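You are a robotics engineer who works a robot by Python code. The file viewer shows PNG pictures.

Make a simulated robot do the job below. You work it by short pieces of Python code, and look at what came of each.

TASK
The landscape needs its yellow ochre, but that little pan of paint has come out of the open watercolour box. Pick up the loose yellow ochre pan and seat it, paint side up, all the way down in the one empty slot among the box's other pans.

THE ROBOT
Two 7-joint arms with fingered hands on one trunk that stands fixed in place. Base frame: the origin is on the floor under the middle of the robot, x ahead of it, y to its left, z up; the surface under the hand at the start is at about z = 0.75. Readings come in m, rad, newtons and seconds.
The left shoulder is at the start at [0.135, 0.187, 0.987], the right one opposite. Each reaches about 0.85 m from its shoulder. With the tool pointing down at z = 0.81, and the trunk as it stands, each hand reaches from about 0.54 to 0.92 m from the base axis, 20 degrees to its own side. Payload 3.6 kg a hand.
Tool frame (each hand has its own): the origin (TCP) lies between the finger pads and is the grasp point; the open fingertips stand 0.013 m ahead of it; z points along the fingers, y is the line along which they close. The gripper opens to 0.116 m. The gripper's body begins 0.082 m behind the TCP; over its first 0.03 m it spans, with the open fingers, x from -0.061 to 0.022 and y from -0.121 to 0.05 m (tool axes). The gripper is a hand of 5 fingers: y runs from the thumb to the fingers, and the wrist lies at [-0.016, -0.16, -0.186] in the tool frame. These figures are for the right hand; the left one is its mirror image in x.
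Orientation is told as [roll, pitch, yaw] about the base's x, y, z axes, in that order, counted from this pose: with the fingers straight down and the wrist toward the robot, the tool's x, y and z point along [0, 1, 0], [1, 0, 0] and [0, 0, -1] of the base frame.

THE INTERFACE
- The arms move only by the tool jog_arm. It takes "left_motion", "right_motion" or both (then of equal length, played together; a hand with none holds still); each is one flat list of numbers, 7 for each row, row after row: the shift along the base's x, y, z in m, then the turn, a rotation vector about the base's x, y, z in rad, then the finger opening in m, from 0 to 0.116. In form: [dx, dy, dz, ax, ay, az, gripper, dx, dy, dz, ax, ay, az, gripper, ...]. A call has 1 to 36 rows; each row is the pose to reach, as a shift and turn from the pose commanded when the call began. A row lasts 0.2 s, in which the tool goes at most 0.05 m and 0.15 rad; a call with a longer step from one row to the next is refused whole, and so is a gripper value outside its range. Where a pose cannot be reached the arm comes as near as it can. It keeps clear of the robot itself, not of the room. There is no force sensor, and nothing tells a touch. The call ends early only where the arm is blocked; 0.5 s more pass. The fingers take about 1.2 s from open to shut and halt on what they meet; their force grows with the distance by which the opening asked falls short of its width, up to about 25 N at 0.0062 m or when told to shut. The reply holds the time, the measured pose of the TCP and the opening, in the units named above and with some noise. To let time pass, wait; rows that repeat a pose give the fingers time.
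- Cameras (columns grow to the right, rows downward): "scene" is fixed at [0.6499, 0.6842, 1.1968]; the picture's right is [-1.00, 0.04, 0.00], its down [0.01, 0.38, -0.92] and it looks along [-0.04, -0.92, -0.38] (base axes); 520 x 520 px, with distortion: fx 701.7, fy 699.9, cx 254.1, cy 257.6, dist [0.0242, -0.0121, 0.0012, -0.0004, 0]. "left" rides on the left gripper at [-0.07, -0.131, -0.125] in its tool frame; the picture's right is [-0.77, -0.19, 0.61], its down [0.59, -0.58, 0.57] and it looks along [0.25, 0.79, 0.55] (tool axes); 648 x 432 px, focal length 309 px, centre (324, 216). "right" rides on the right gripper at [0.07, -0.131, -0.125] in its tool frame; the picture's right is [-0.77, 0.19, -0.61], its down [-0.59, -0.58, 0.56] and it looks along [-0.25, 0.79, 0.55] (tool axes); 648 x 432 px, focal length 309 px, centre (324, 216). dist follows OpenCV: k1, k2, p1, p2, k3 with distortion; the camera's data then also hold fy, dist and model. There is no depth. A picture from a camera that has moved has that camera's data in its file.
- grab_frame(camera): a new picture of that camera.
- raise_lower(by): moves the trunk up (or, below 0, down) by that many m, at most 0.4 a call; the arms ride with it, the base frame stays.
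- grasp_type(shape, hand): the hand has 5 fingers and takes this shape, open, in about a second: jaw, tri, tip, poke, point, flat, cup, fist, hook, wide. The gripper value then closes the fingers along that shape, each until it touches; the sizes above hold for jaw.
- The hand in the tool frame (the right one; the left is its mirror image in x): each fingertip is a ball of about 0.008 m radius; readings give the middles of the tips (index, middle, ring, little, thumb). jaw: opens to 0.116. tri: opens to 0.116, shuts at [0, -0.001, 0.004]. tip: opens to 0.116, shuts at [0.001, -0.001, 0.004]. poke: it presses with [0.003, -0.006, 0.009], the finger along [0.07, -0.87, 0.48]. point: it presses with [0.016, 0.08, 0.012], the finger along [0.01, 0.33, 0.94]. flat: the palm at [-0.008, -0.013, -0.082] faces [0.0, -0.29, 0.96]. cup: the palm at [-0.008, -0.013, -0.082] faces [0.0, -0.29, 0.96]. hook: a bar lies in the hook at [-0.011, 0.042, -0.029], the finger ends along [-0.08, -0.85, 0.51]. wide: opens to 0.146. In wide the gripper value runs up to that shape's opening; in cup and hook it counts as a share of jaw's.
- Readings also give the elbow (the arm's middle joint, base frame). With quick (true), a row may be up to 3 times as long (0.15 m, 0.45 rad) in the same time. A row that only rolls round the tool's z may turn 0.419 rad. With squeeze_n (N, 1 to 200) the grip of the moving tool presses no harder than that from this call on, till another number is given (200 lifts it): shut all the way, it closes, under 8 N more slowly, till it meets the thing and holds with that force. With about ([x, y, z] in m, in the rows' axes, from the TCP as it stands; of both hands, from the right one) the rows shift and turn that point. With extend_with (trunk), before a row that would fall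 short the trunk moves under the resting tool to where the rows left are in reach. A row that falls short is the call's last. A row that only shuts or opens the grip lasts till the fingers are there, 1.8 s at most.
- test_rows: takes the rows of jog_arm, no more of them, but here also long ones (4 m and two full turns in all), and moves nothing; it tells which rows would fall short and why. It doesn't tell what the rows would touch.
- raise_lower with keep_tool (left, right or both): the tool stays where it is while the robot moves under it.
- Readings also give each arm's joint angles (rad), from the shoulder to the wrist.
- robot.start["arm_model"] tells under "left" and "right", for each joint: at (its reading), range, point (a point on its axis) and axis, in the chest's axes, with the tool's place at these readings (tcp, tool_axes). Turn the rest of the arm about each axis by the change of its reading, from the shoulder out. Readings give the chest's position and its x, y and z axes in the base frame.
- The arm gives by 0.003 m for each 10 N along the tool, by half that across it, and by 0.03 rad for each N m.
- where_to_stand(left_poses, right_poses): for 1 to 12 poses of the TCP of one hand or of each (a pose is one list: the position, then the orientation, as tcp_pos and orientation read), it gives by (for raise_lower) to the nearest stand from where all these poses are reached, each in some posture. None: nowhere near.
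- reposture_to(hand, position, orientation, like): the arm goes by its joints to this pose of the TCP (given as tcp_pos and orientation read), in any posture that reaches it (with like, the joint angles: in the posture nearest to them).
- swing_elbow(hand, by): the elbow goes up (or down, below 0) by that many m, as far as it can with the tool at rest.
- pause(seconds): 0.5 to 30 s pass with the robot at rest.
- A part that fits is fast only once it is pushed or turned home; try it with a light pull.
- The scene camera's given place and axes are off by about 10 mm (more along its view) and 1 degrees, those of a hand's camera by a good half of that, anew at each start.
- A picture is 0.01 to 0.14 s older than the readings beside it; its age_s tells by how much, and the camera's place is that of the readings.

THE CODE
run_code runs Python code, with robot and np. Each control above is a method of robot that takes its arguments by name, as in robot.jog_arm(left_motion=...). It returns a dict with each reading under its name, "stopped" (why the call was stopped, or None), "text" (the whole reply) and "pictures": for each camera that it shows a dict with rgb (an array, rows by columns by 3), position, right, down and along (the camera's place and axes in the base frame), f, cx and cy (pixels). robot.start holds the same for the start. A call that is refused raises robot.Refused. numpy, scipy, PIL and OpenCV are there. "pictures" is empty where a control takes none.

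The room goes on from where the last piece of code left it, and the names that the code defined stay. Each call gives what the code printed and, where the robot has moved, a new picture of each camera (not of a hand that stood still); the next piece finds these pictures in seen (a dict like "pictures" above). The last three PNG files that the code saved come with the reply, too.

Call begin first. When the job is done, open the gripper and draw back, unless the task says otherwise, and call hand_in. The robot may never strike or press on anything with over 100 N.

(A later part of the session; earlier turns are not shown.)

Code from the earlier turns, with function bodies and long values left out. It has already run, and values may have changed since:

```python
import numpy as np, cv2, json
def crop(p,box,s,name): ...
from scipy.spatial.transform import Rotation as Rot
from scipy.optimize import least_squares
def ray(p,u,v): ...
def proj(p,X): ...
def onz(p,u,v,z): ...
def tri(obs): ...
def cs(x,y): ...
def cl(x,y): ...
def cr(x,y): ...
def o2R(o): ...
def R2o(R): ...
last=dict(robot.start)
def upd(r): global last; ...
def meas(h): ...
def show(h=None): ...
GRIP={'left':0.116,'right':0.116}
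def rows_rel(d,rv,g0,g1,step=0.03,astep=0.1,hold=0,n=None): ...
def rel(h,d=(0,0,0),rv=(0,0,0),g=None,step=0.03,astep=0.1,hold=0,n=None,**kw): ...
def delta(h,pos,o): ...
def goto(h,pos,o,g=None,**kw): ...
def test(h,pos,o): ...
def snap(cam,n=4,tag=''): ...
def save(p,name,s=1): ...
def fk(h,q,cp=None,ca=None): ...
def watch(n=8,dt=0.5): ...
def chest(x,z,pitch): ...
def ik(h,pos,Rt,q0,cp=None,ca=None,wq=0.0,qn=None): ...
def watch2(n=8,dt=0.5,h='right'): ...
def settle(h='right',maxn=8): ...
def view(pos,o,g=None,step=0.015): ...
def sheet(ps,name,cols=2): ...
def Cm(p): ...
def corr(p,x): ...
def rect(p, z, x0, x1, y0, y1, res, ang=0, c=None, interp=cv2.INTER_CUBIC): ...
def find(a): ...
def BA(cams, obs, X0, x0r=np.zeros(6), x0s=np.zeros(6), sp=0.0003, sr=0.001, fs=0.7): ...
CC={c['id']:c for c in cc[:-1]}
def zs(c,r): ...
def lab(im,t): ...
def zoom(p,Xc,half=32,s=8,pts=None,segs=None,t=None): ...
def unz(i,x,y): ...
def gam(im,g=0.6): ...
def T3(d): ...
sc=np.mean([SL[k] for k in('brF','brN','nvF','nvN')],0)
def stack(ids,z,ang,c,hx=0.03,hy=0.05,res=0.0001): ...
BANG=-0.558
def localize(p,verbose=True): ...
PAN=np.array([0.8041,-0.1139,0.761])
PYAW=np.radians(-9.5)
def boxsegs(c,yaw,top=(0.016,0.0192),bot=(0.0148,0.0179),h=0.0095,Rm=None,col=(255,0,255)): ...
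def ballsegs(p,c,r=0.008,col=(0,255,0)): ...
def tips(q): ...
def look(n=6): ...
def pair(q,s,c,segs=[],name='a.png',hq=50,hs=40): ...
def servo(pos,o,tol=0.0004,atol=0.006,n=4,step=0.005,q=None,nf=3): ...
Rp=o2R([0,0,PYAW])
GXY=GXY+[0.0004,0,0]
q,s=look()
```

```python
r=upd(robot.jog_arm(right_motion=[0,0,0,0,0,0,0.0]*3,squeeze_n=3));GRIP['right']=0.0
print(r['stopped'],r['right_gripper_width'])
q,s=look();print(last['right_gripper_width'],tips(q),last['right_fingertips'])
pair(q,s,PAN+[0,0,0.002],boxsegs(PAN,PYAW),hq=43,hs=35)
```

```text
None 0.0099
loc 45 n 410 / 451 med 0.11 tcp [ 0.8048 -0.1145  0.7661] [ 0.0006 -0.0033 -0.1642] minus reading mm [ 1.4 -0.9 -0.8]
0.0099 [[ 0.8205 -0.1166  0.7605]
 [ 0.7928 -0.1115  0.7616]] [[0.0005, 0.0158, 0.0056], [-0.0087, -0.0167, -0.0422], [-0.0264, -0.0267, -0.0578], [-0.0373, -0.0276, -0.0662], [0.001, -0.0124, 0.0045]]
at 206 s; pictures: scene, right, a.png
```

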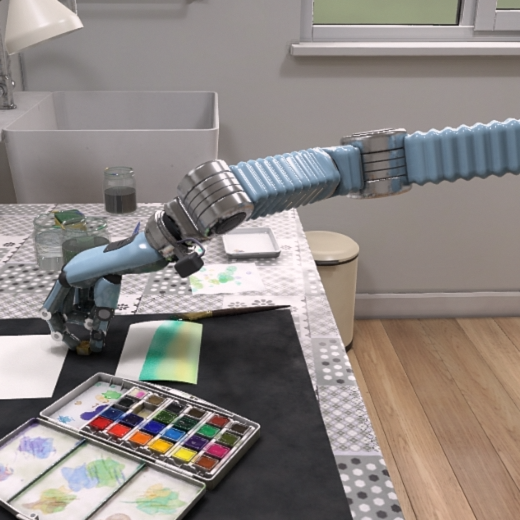

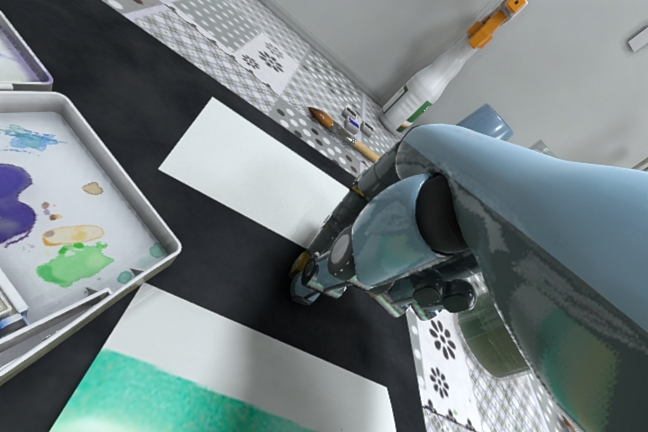

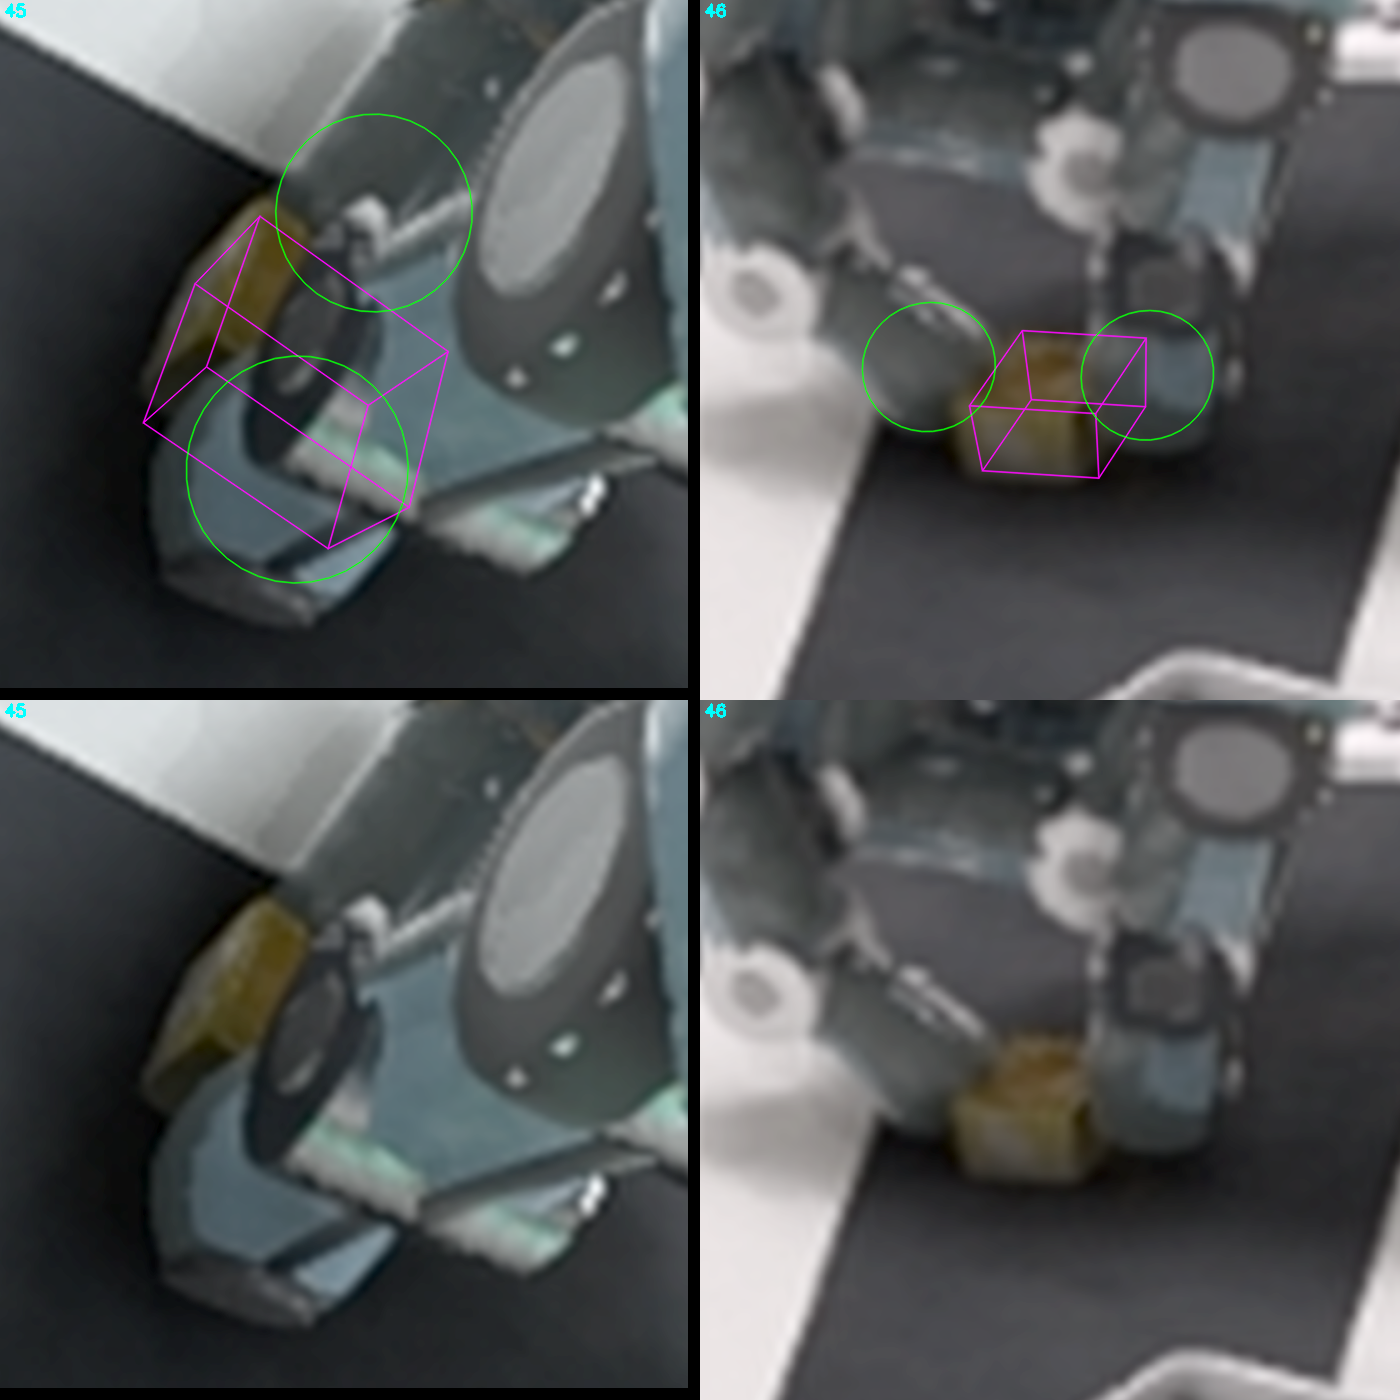

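```python
rel('right',[0,0,0.02],step=0.002)
q,s=look();print(last['right_gripper_width'],tips(q),last['right_fingertips'])
pair(q,s,PAN+[0.002,0,0.018],boxsegs(PAN+[0.0022,0,q['tcp'][2]-0.7661],PYAW),hq=43,hs=35)
```

```text
loc 47 n 532 / 560 med 0.12 tcp [ 0.8052 -0.1143  0.7858] [ 0.0002 -0.003  -0.1645] minus reading mm [ 0.6 -0.2 -0.4]
0.0099 [[ 0.8209 -0.1164  0.7803]
 [ 0.7932 -0.1113  0.7813]] [[0.0005, 0.0158, 0.0056], [-0.0087, -0.0167, -0.0422], [-0.0264, -0.0267, -0.0578], [-0.0373, -0.0276, -0.0662], [0.001, -0.0124, 0.0045]]
at 211 s; pictures: scene, right, a.png
```

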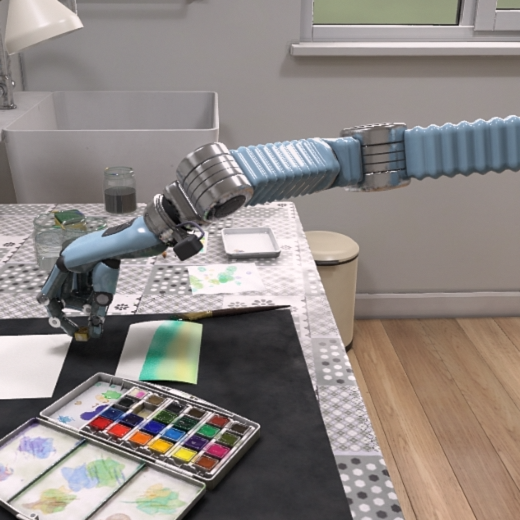

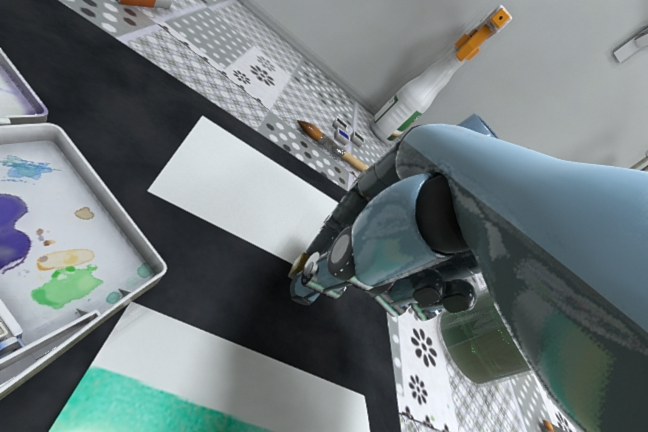

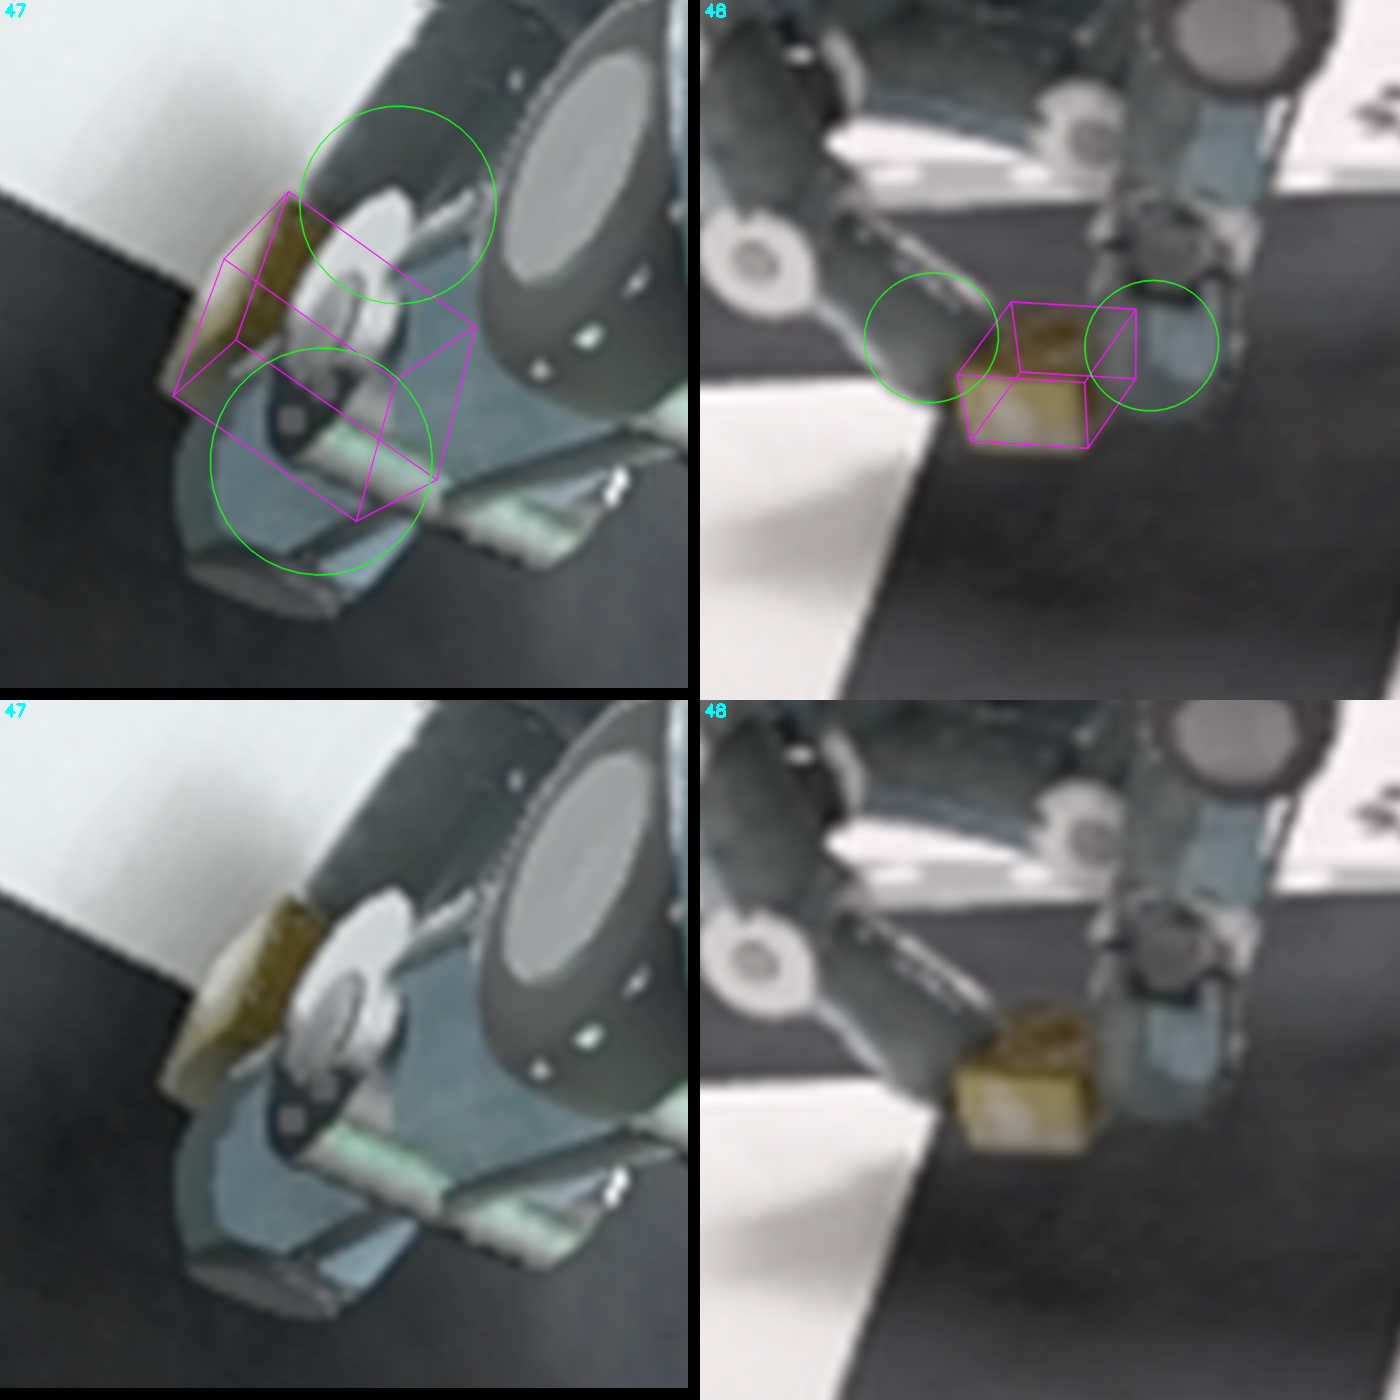

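```python
HV=[(q,s)]
for pos,o in[([0.84,-0.09,0.79],[0,0,-0.165]),([0.80,-0.08,0.80],[0,0,-0.55]),([0.78,-0.08,0.80],[0,0,0.3]),([0.76,-0.06,0.81],[0,0,0.75])]:
    t=test('right',pos,o).split('\n')[0]
    if not t.startswith('every'): print('skip',t);continue
    goto('right',pos,o,step=0.006,astep=0.04);HV.append(look(10));print(last['right_gripper_width'],last['chest position'])
# nominal pan pose in the tool frame
q0=CC[45];Rin0=q0['Rt'].T@Rot.from_rotvec([0,0,PYAW]).as_matrix();tin0=q0['Rt'].T@(PAN+[0.0022,0,0]-q0['tcp']);print(tin0)
def panw(q,tin,Rin): return q['tcp']+q['Rt']@tin,q['Rt']@Rin
ims=[]
for q_,s_ in HV:
    c,Rw=panw(q_,tin0,Rin0);ims.append(gam(zoom(s_,c-[0,0,0.004],half=18,s=14),0.6))
sheet(ims,'a.png',3)
ims=[]
for q_,s_ in HV:
    c,Rw=panw(q_,tin0,Rin0);ims.append(gam(zoom(q_,c+Rw@[0,0.008,-0.004],half=21,s=12),0.55))
sheet(ims,'b.png',3)
```

```text
loc 49 n 626 / 663 med 0.11 tcp [ 0.8401 -0.0898  0.7894] [-0.0009 -0.0011 -0.1655] minus reading mm [0.3 0.5 0.6]
0.0099 [0.0847, 0.0002, 1.0022]
loc 51 n 574 / 605 med 0.11 tcp [ 0.7998 -0.0803  0.801 ] [-0.0004  0.0067 -0.5495] minus reading mm [-0.6  0.2  0.1]
0.0099 [0.0847, 0.0002, 1.0022]
loc 53 n 621 / 684 med 0.16 tcp [ 0.7802 -0.0796  0.7999] [-0.0001  0.0011  0.2946] minus reading mm [-0.1 -0.7  0.1]
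0.0099 [0.0836, -0.0, 1.0014]
loc 55 n 367 / 417 med 0.2 tcp [ 0.7596 -0.0594  0.8105] [ 0.0009 -0.0046  0.7541] minus reading mm [0.2 1.1 0.2]
0.0099 [0.0836, -0.0, 1.0014]
[0.0009 0.0013 0.0051]
at 231 s; pictures: scene, right, a.png, b.png
```

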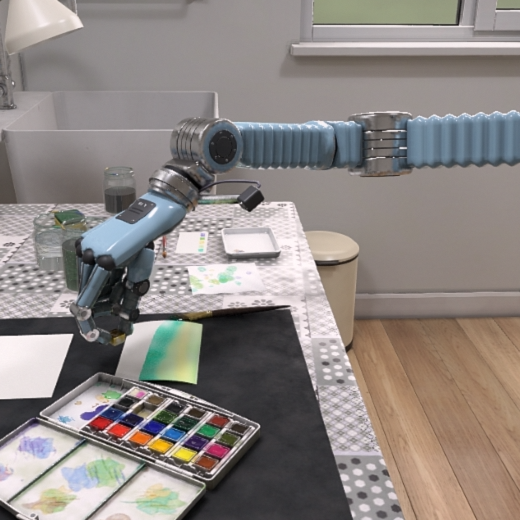

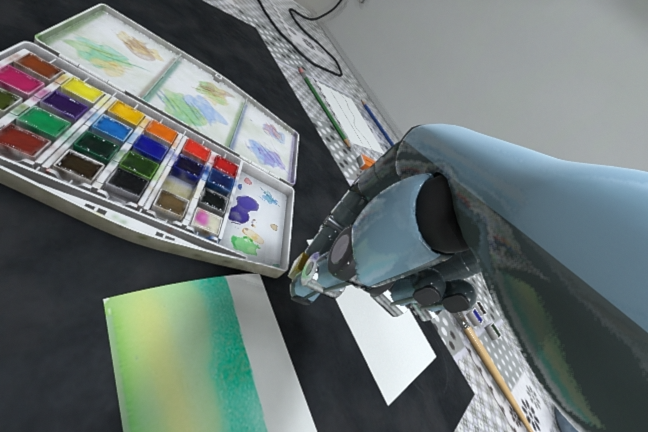

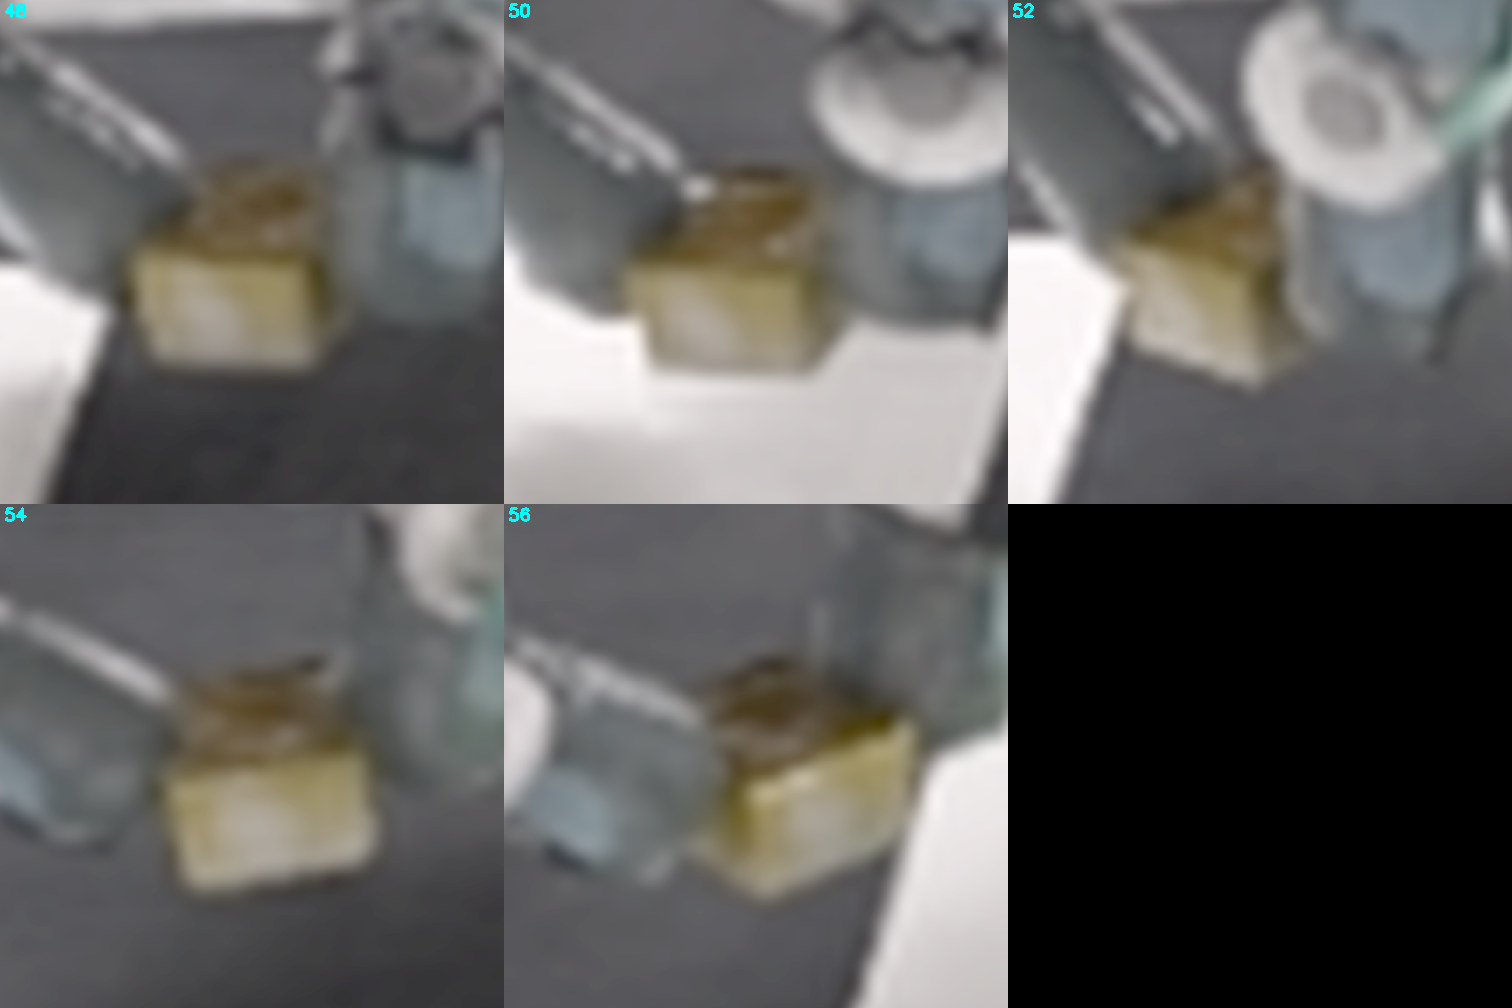

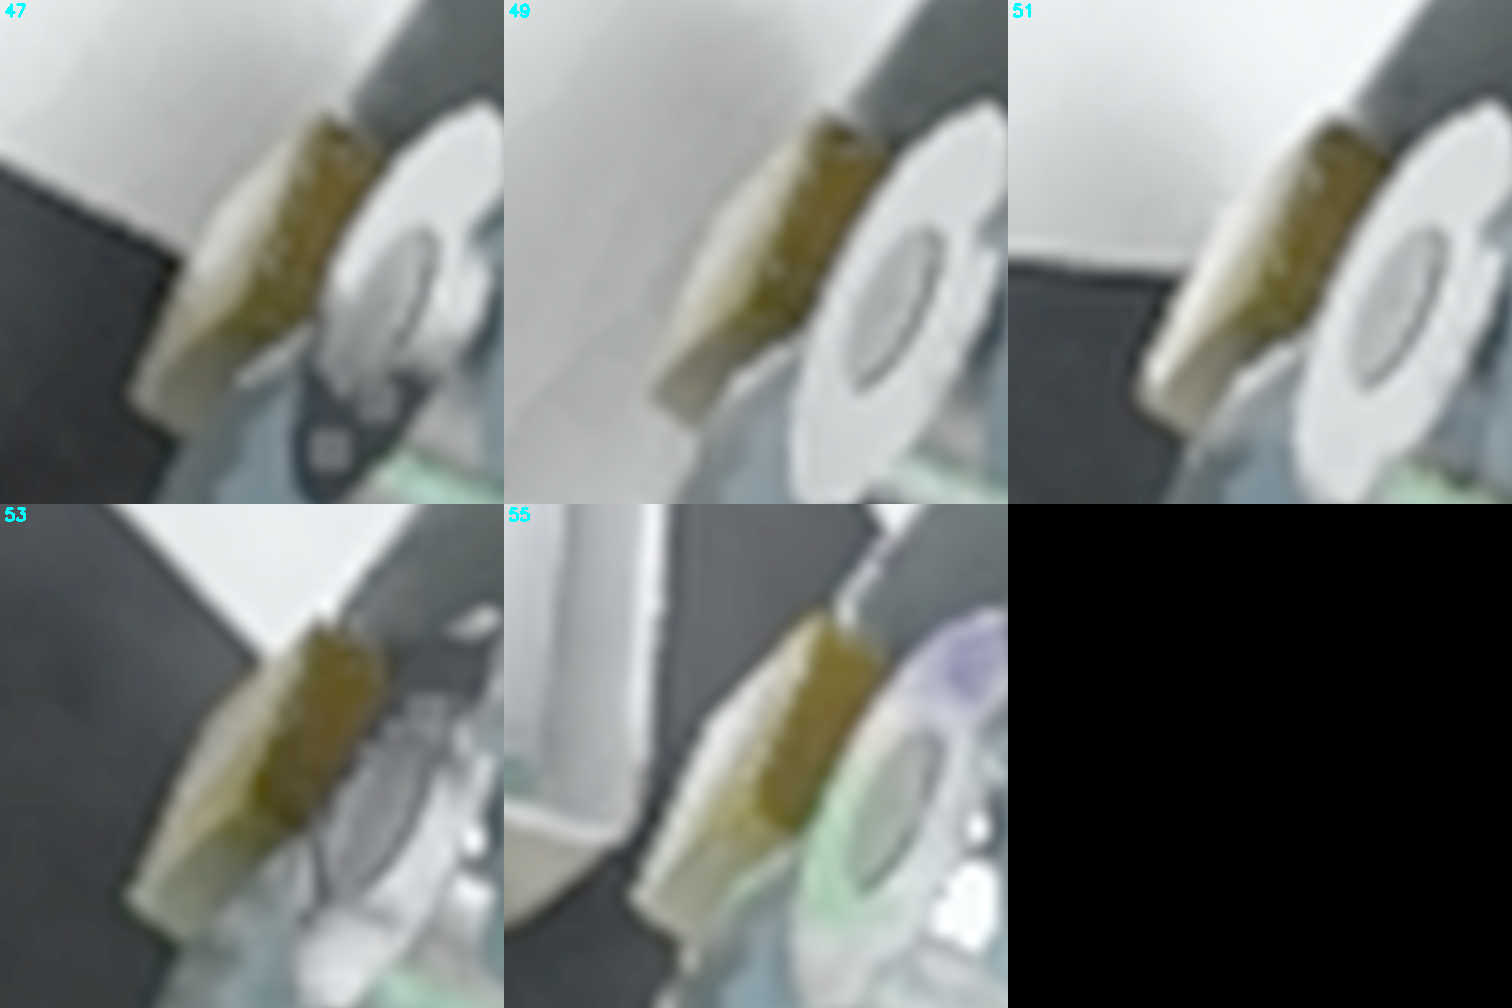

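```python
picks={48:dict(A=(132,253),D=(315,259),Ab=(152,365),Db=(320,368)),50:dict(A=(120,264),D=(304,268),Ab=(144,374),Db=(311,376)),
52:dict(A=(107,241),D=(232,272),Ab=(124,346),Db=(250,388)),54:dict(A=(167,271),D=(364,245),Ab=(190,391),Db=(374,362)),
56:dict(A=(244,286),D=(410,214),Ab=(259,398),Db=(404,322)),
47:dict(A=(328,110),D=(250,305),Db=(130,403),Ab=(215,205)),49:dict(A=(324,108),D=(248,305),Db=(140,398),Ab=(218,205)),
53:dict(A=(325,111),D=(252,301),Db=(126,399),Ab=(213,204)),55:dict(A=(326,108),D=(254,299),Db=(128,399),Ab=(208,208))}
OB=[]
for q_,s_ in HV:
    for p in(q_,s_):
        for k,xy in picks.get(p['id'],{}).items(): OB.append((q_,p,k,np.array(unz(p['id'],*xy))))
def corners(dm):
    w,l,h,tp=dm
    return dict(A=[w/2,l/2,0],D=[-w/2,l/2,0],Ab=[w/2-tp,l/2-tp,-h],Db=[-w/2+tp,l/2-tp,-h])
D0=np.array([0.016,0.0192,0.0097,0.0006])
def f(x):
    tin=tin0+x[:3];Rin=Rin0@Rot.from_rotvec(x[3:6]).as_matrix();cs=corners(D0+x[6:10]);r=[]
    for q_,p,k,uv in OB:
        c,Rw=panw(q_,tin,Rin);e=proj(p,c+Rw@np.array(cs[k]))[0]-uv
        if p['cam']=='scene':e=e+x[10:12]
        r+=list(e/0.4)
    return np.r_[r,x[6:10]/[.0003,.0002,.0003,.0002],x[10:12]/0.3]
so=least_squares(f,np.zeros(12),x_scale=np.r_[[1e-3]*3,[.02]*3,[1e-3]*4,1,1]);xx=so.x
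print(xx[:3]*1000,np.degrees(xx[3:6]),(D0+xx[6:10])*1000,xx[10:],np.sqrt(np.mean(so.fun**2))*.4)
sdv=np.sqrt(np.diag(np.linalg.inv(so.jac.T@so.jac)));print(sdv[:3]*1000,np.degrees(sdv[3:6]))
tin=tin0+xx[:3];Rin=Rin0@Rot.from_rotvec(xx[3:6]).as_matrix();DM=D0+xx[6:10];print(tin,'bottom centre in tool',tin+Rin@[0,0,-DM[2]])
def pansegs(q,col=(255,0,255)):
    c,Rw=panw(q,tin,Rin);return boxsegs(c,0,top=DM[:2],bot=DM[:2]-2*DM[3],h=DM[2],Rm=Rw,col=col)
ims=[]
for q_,s_ in HV:
    c,Rw=panw(q_,tin0,Rin0);ims.append(gam(zoom(s_,c-[0,0,0.004],half=18,s=14,segs=pansegs(q_)),0.6))
ims.append(gam(zoom(q_,c+Rw@[0,0.008,-0.004],half=21,s=12,segs=pansegs(q_)),0.55))
sheet(ims,'a.png',3)
```

```text
[-0.1221 -0.2794  0.2012] [ 3.0642  3.3299 -3.0628] [15.7596 19.2    10.0908  0.3589] [ 0.1012 -0.0449] 0.3375853747242388
[0.1584 0.2481 0.3026] [0.9411 0.5728 0.5132]
[0.0007 0.0011 0.0053] bottom centre in tool [0.0013 0.0005 0.0154]
at 231 s; pictures: a.png
```

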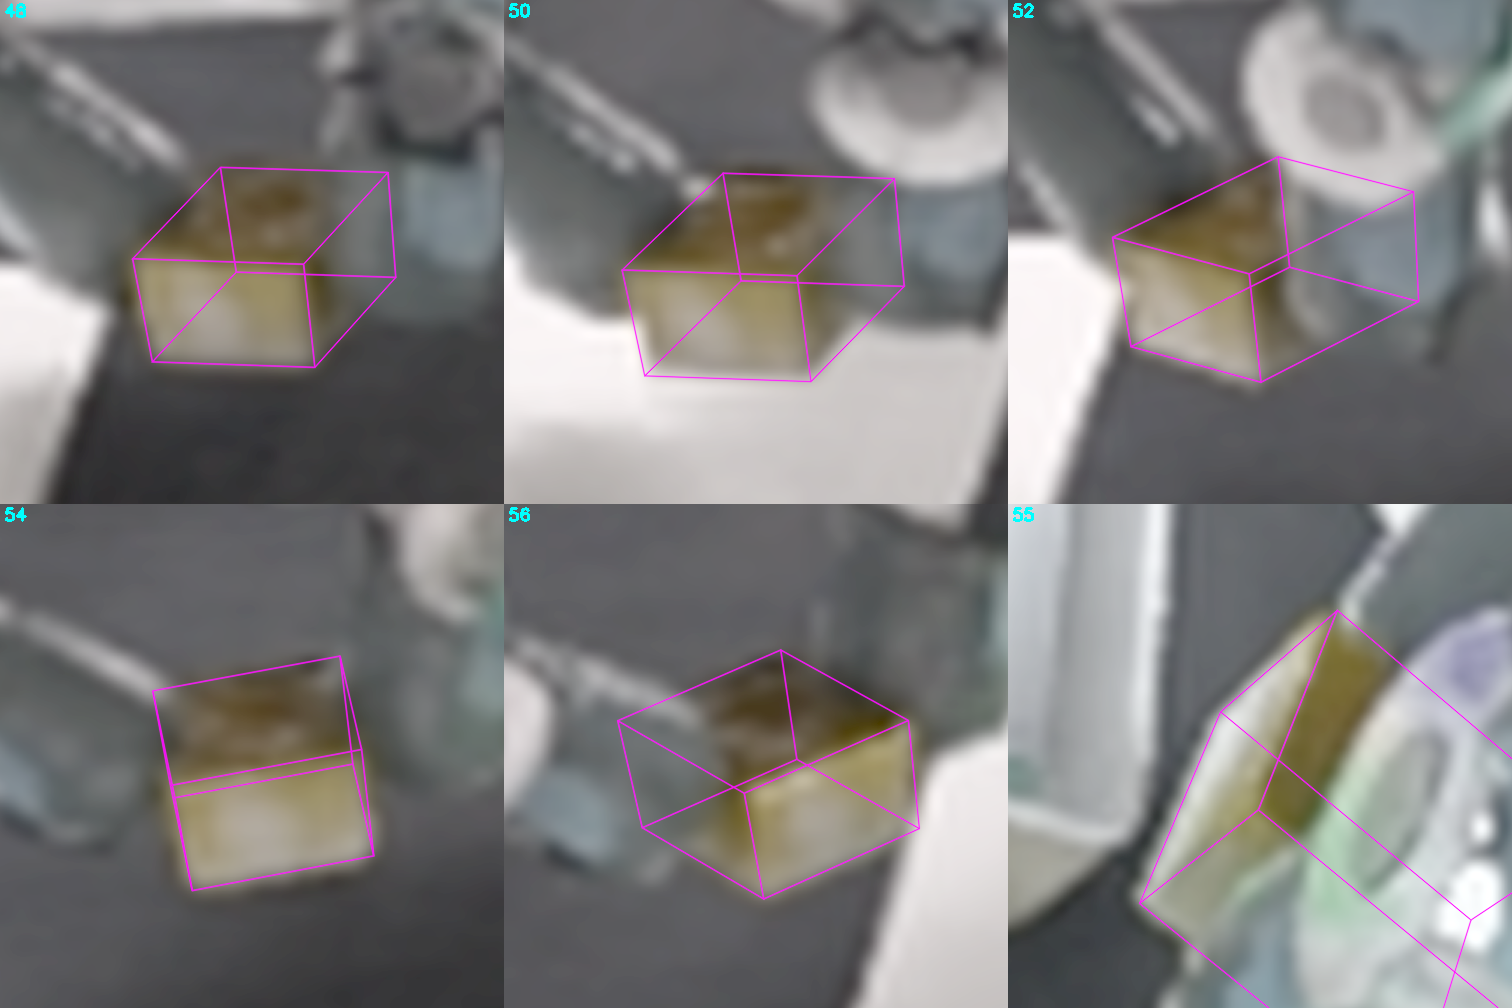

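```python
ROW=BANG+np.pi/2;Rs=Rot.from_rotvec([0,0,ROW]).as_matrix()
SLOT=np.array([sc[0],sc[1],0.7645])+Rs@[-0.0005,0,0]
def slotsegs(col=(0,255,255)):
    sq=np.array([[1,1],[1,-1],[-1,-1],[-1,1],[1,1]])/2
    return [(np.c_[sq*[0.023,0.0206]+[0.0002,0],np.zeros(5)]@Rs.T+SLOT,col)]
def toolfor(zb,off=(0,0)):
    Rt=Rs@Rin.T;c=SLOT+Rs@[off[0],off[1],0]+[0,0,zb+DM[2]];return c-Rt@tin,Rt
def report(q):
    c,Rw=panw(q,tin,Rin);b=c+Rw@[0,0,-DM[2]]
    print('pan bottom vs slot rim (row,across,z) mm',(Rs.T@(b-SLOT)*1000).round(2),'rot deg',np.degrees(Rot.from_matrix(Rs.T@Rw).as_rotvec()).round(1),'w',last['right_gripper_width'],last['right_fingertips'][0],last['right_fingertips'][4])
pos,Rt=toolfor(0.035);print(pos,R2o(Rt),test('right',pos,Rt).split('\n')[0],test('right',*toolfor(-0.003)).split('\n')[0])
goto('right',pos,Rt,step=0.006,astep=0.03);settle();show('right')
q=servo(*toolfor(0.010),step=0.004)
q,s=look(8);report(q)
pair(q,s,SLOT+[0,0,0.008],pansegs(q)+slotsegs(),hq=43,hs=35)
```

```text
[0.719  0.0348 0.8149] [-0.0546 -0.0598  1.0696] every row is in reach every row is in reach
right [0.7197, 0.0353, 0.8141] [-0.054, -0.055, 1.07] w 0.0099 q [1.492, 0.737, -0.897, 1.265, 1.559, -0.876, -0.398] elbow [0.4181, -0.296, 0.9514]
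t 235.8 stopped None chest [0.0837, 0.0001, 1.0012]
loc 57 n 265 / 295 med 0.16 tcp [0.7189 0.037  0.8144] [-0.0553 -0.0586  1.0691] minus reading mm [-0.8  1.7  0.3]
loc 58 n 196 / 228 med 0.21 tcp [0.7186 0.0345 0.7902] [-0.0554 -0.0589  1.0692] minus reading mm [ 1.   1.8 -0.2]
servo err mm [ 0.37  0.29 -0.38] [0.001 0.    0.   ]
loc 59 n 212 / 237 med 0.2 tcp [0.7186 0.0346 0.7902] [-0.0553 -0.0587  1.0692] minus reading mm [ 1.   1.8 -0.1]
pan bottom vs slot rim (row,across,z) mm [-0.44  0.18 10.36] rot deg [-0.   0.1 -0. ] w 0.0099 [0.0005, 0.0158, 0.0056] [0.001, -0.0124, 0.0045]
at 243 s; pictures: scene, right, a.png
```

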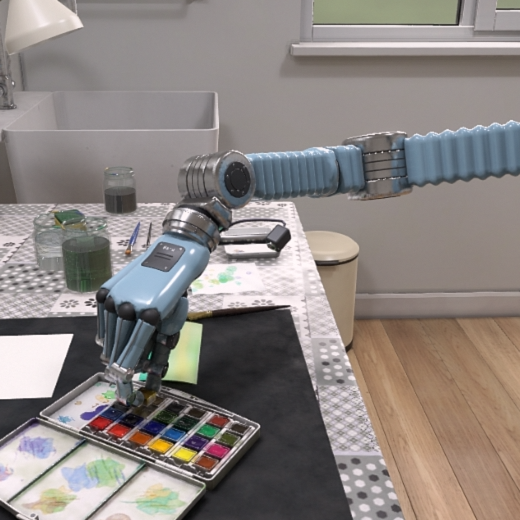

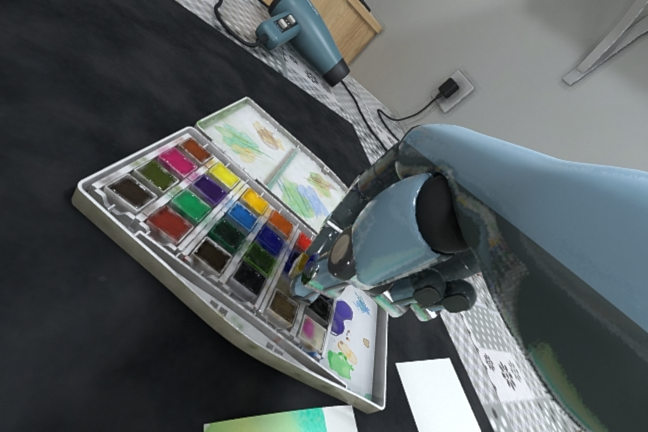

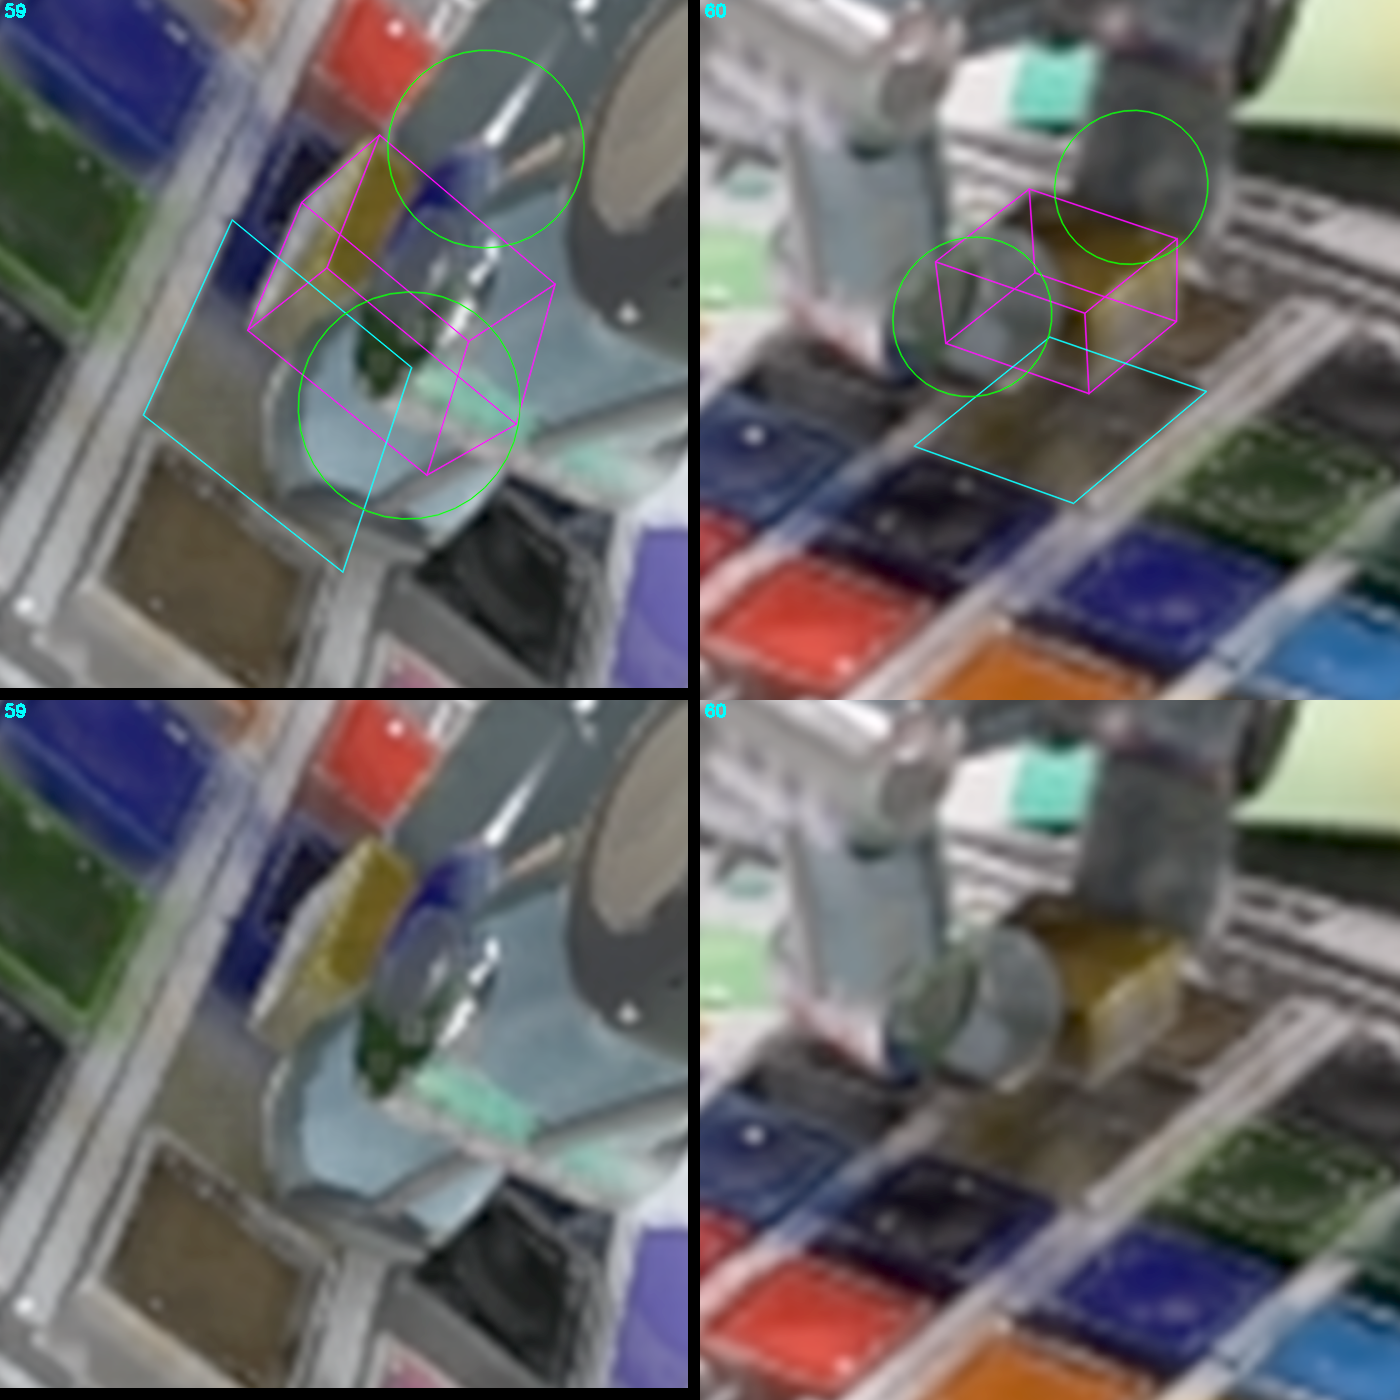

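```python
q=servo(*toolfor(0.004),q=q,step=0.002,n=2,tol=0.0003)
q=servo(*toolfor(0.0015),q=q,step=0.001,n=2,tol=0.0003)
q,s=look(10);report(q)
pair(q,s,SLOT+[0,0,0.004],pansegs(q)+slotsegs(),hq=29,hs=25)
```

```text
loc 61 n 176 / 200 med 0.24 tcp [0.7195 0.0349 0.784 ] [-0.0522 -0.0632  1.0752] minus reading mm [ 0.1  1.6 -1.1]
loc 62 n 180 / 205 med 0.2 tcp [0.7188 0.0352 0.7836] [-0.0521 -0.0629  1.0666] minus reading mm [-0.2  1.3 -1. ]
servo err mm [ 0.24 -0.36  0.28] [-0.004 -0.001  0.003]
loc 63 n 175 / 192 med 0.21 tcp [0.7195 0.0345 0.7813] [-0.0557 -0.0549  1.0669] minus reading mm [ 0.2  2.2 -0.1]
loc 64 n 175 / 199 med 0.2 tcp [0.7187 0.035  0.781 ] [-0.0517 -0.0624  1.0753] minus reading mm [ 0.3  2.4 -0.6]
servo err mm [ 0.28 -0.18  0.35] [-0.004 -0.001 -0.006]
loc 65 n 169 / 196 med 0.21 tcp [0.7187 0.035  0.781 ] [-0.0517 -0.0621  1.0752] minus reading mm [ 0.3  2.4 -0.6]
pan bottom vs slot rim (row,across,z) mm [0.03 0.37 1.14] rot deg [ 0.2 -0.1  0.3] w 0.0099 [0.0005, 0.0158, 0.0056] [0.001, -0.0124, 0.0045]
at 254 s; pictures: scene, right, a.png
```

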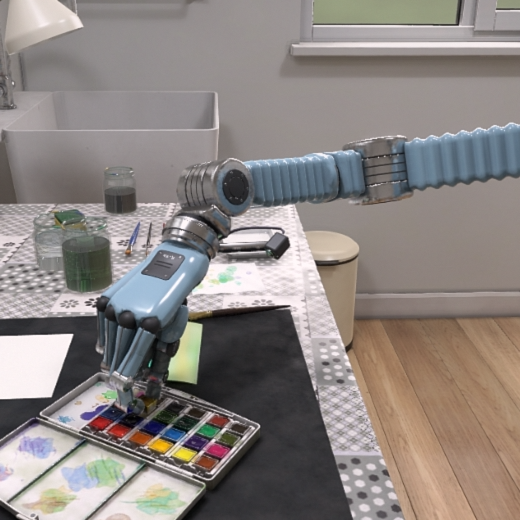

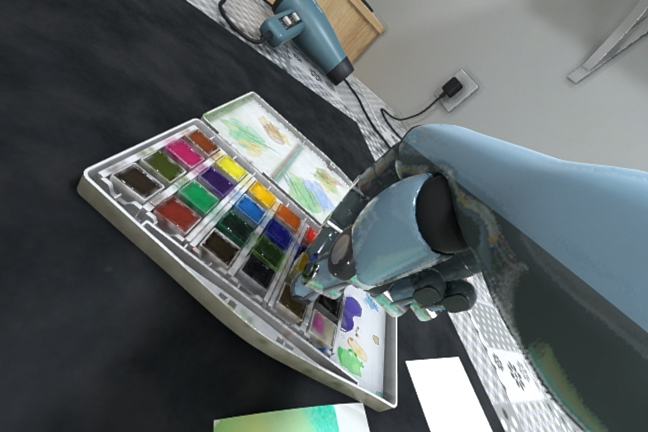

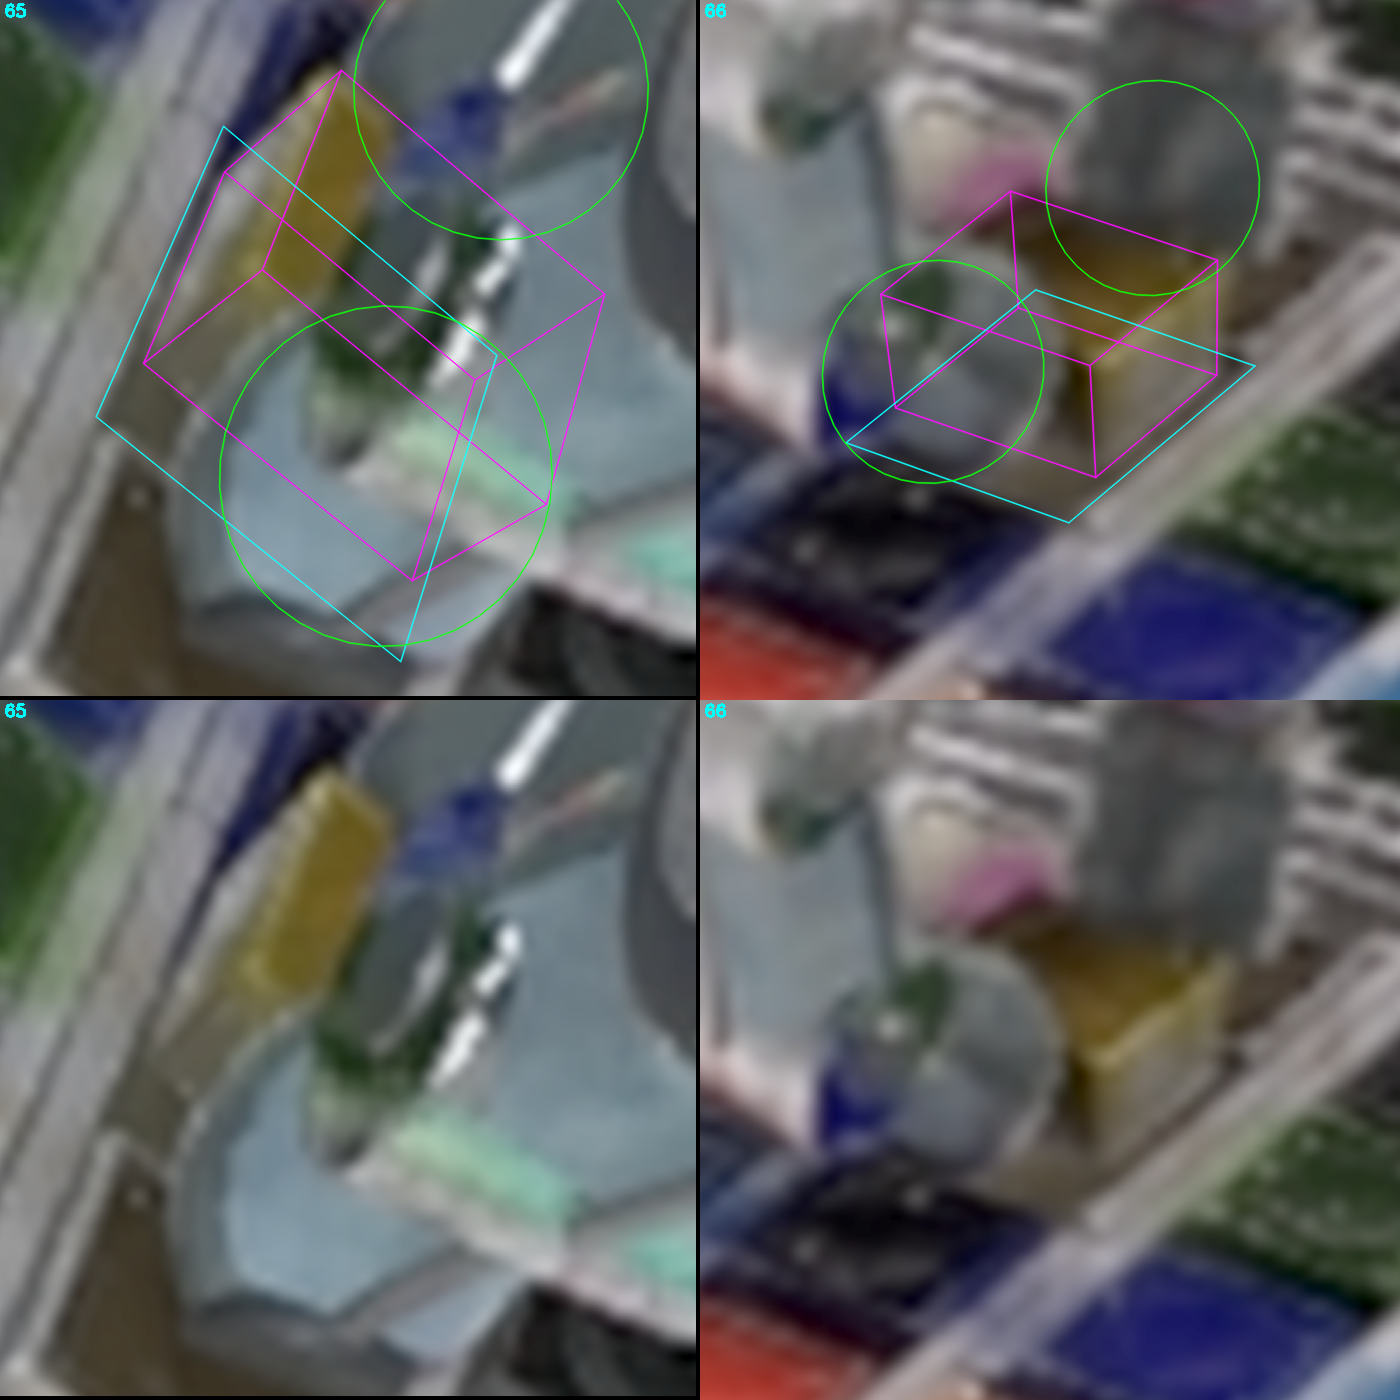

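```python
def step(d,nf=4):
    r=rel('right',Rs@np.array(d),n=2);settle();q=localize(snap('right',nf),False);report(q);print('   tcp',q['tcp'],last['right_tcp_pos']);return q
q=step([0,-0.0005,-0.0008])
q=step([0,0,-0.001])
q=step([0,0,-0.001])
q,s=look(10);report(q)
pair(q,s,SLOT+[0,0,0.003],pansegs(q)+slotsegs(),hq=29,hs=25)
```

```text
pan bottom vs slot rim (row,across,z) mm [-0.5  -0.26  0.75] rot deg [ 0.2 -0.1  0.3] w 0.0099 [0.0005, 0.0158, 0.0056] [0.001, -0.0124, 0.0045]
   tcp [0.719  0.0342 0.7806] [0.7191, 0.0319, 0.7813]
pan bottom vs slot rim (row,across,z) mm [-0.13 -0.32  0.49] rot deg [ 0.2 -0.1  0.3] w 0.0099 [0.0005, 0.0158, 0.0056] [0.001, -0.0124, 0.0045]
   tcp [0.7192 0.0345 0.7803] [0.7194, 0.0321, 0.781]
pan bottom vs slot rim (row,across,z) mm [ 0.11 -0.34  0.29] rot deg [ 0.2 -0.1  0.3] w 0.01 [0.0005, 0.0158, 0.0056] [0.001, -0.0124, 0.0045]
   tcp [0.7194 0.0347 0.7801] [0.7197, 0.033, 0.7803]
loc 70 n 173 / 199 med 0.22 tcp [0.7194 0.0347 0.7802] [-0.0516 -0.0612  1.0754] minus reading mm [-0.2  1.7 -0.1]
pan bottom vs slot rim (row,across,z) mm [ 0.09 -0.31  0.31] rot deg [ 0.2 -0.1  0.3] w 0.01 [0.0005, 0.0158, 0.0056] [0.001, -0.0124, 0.0045]
at 263 s; pictures: scene, a.png
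```

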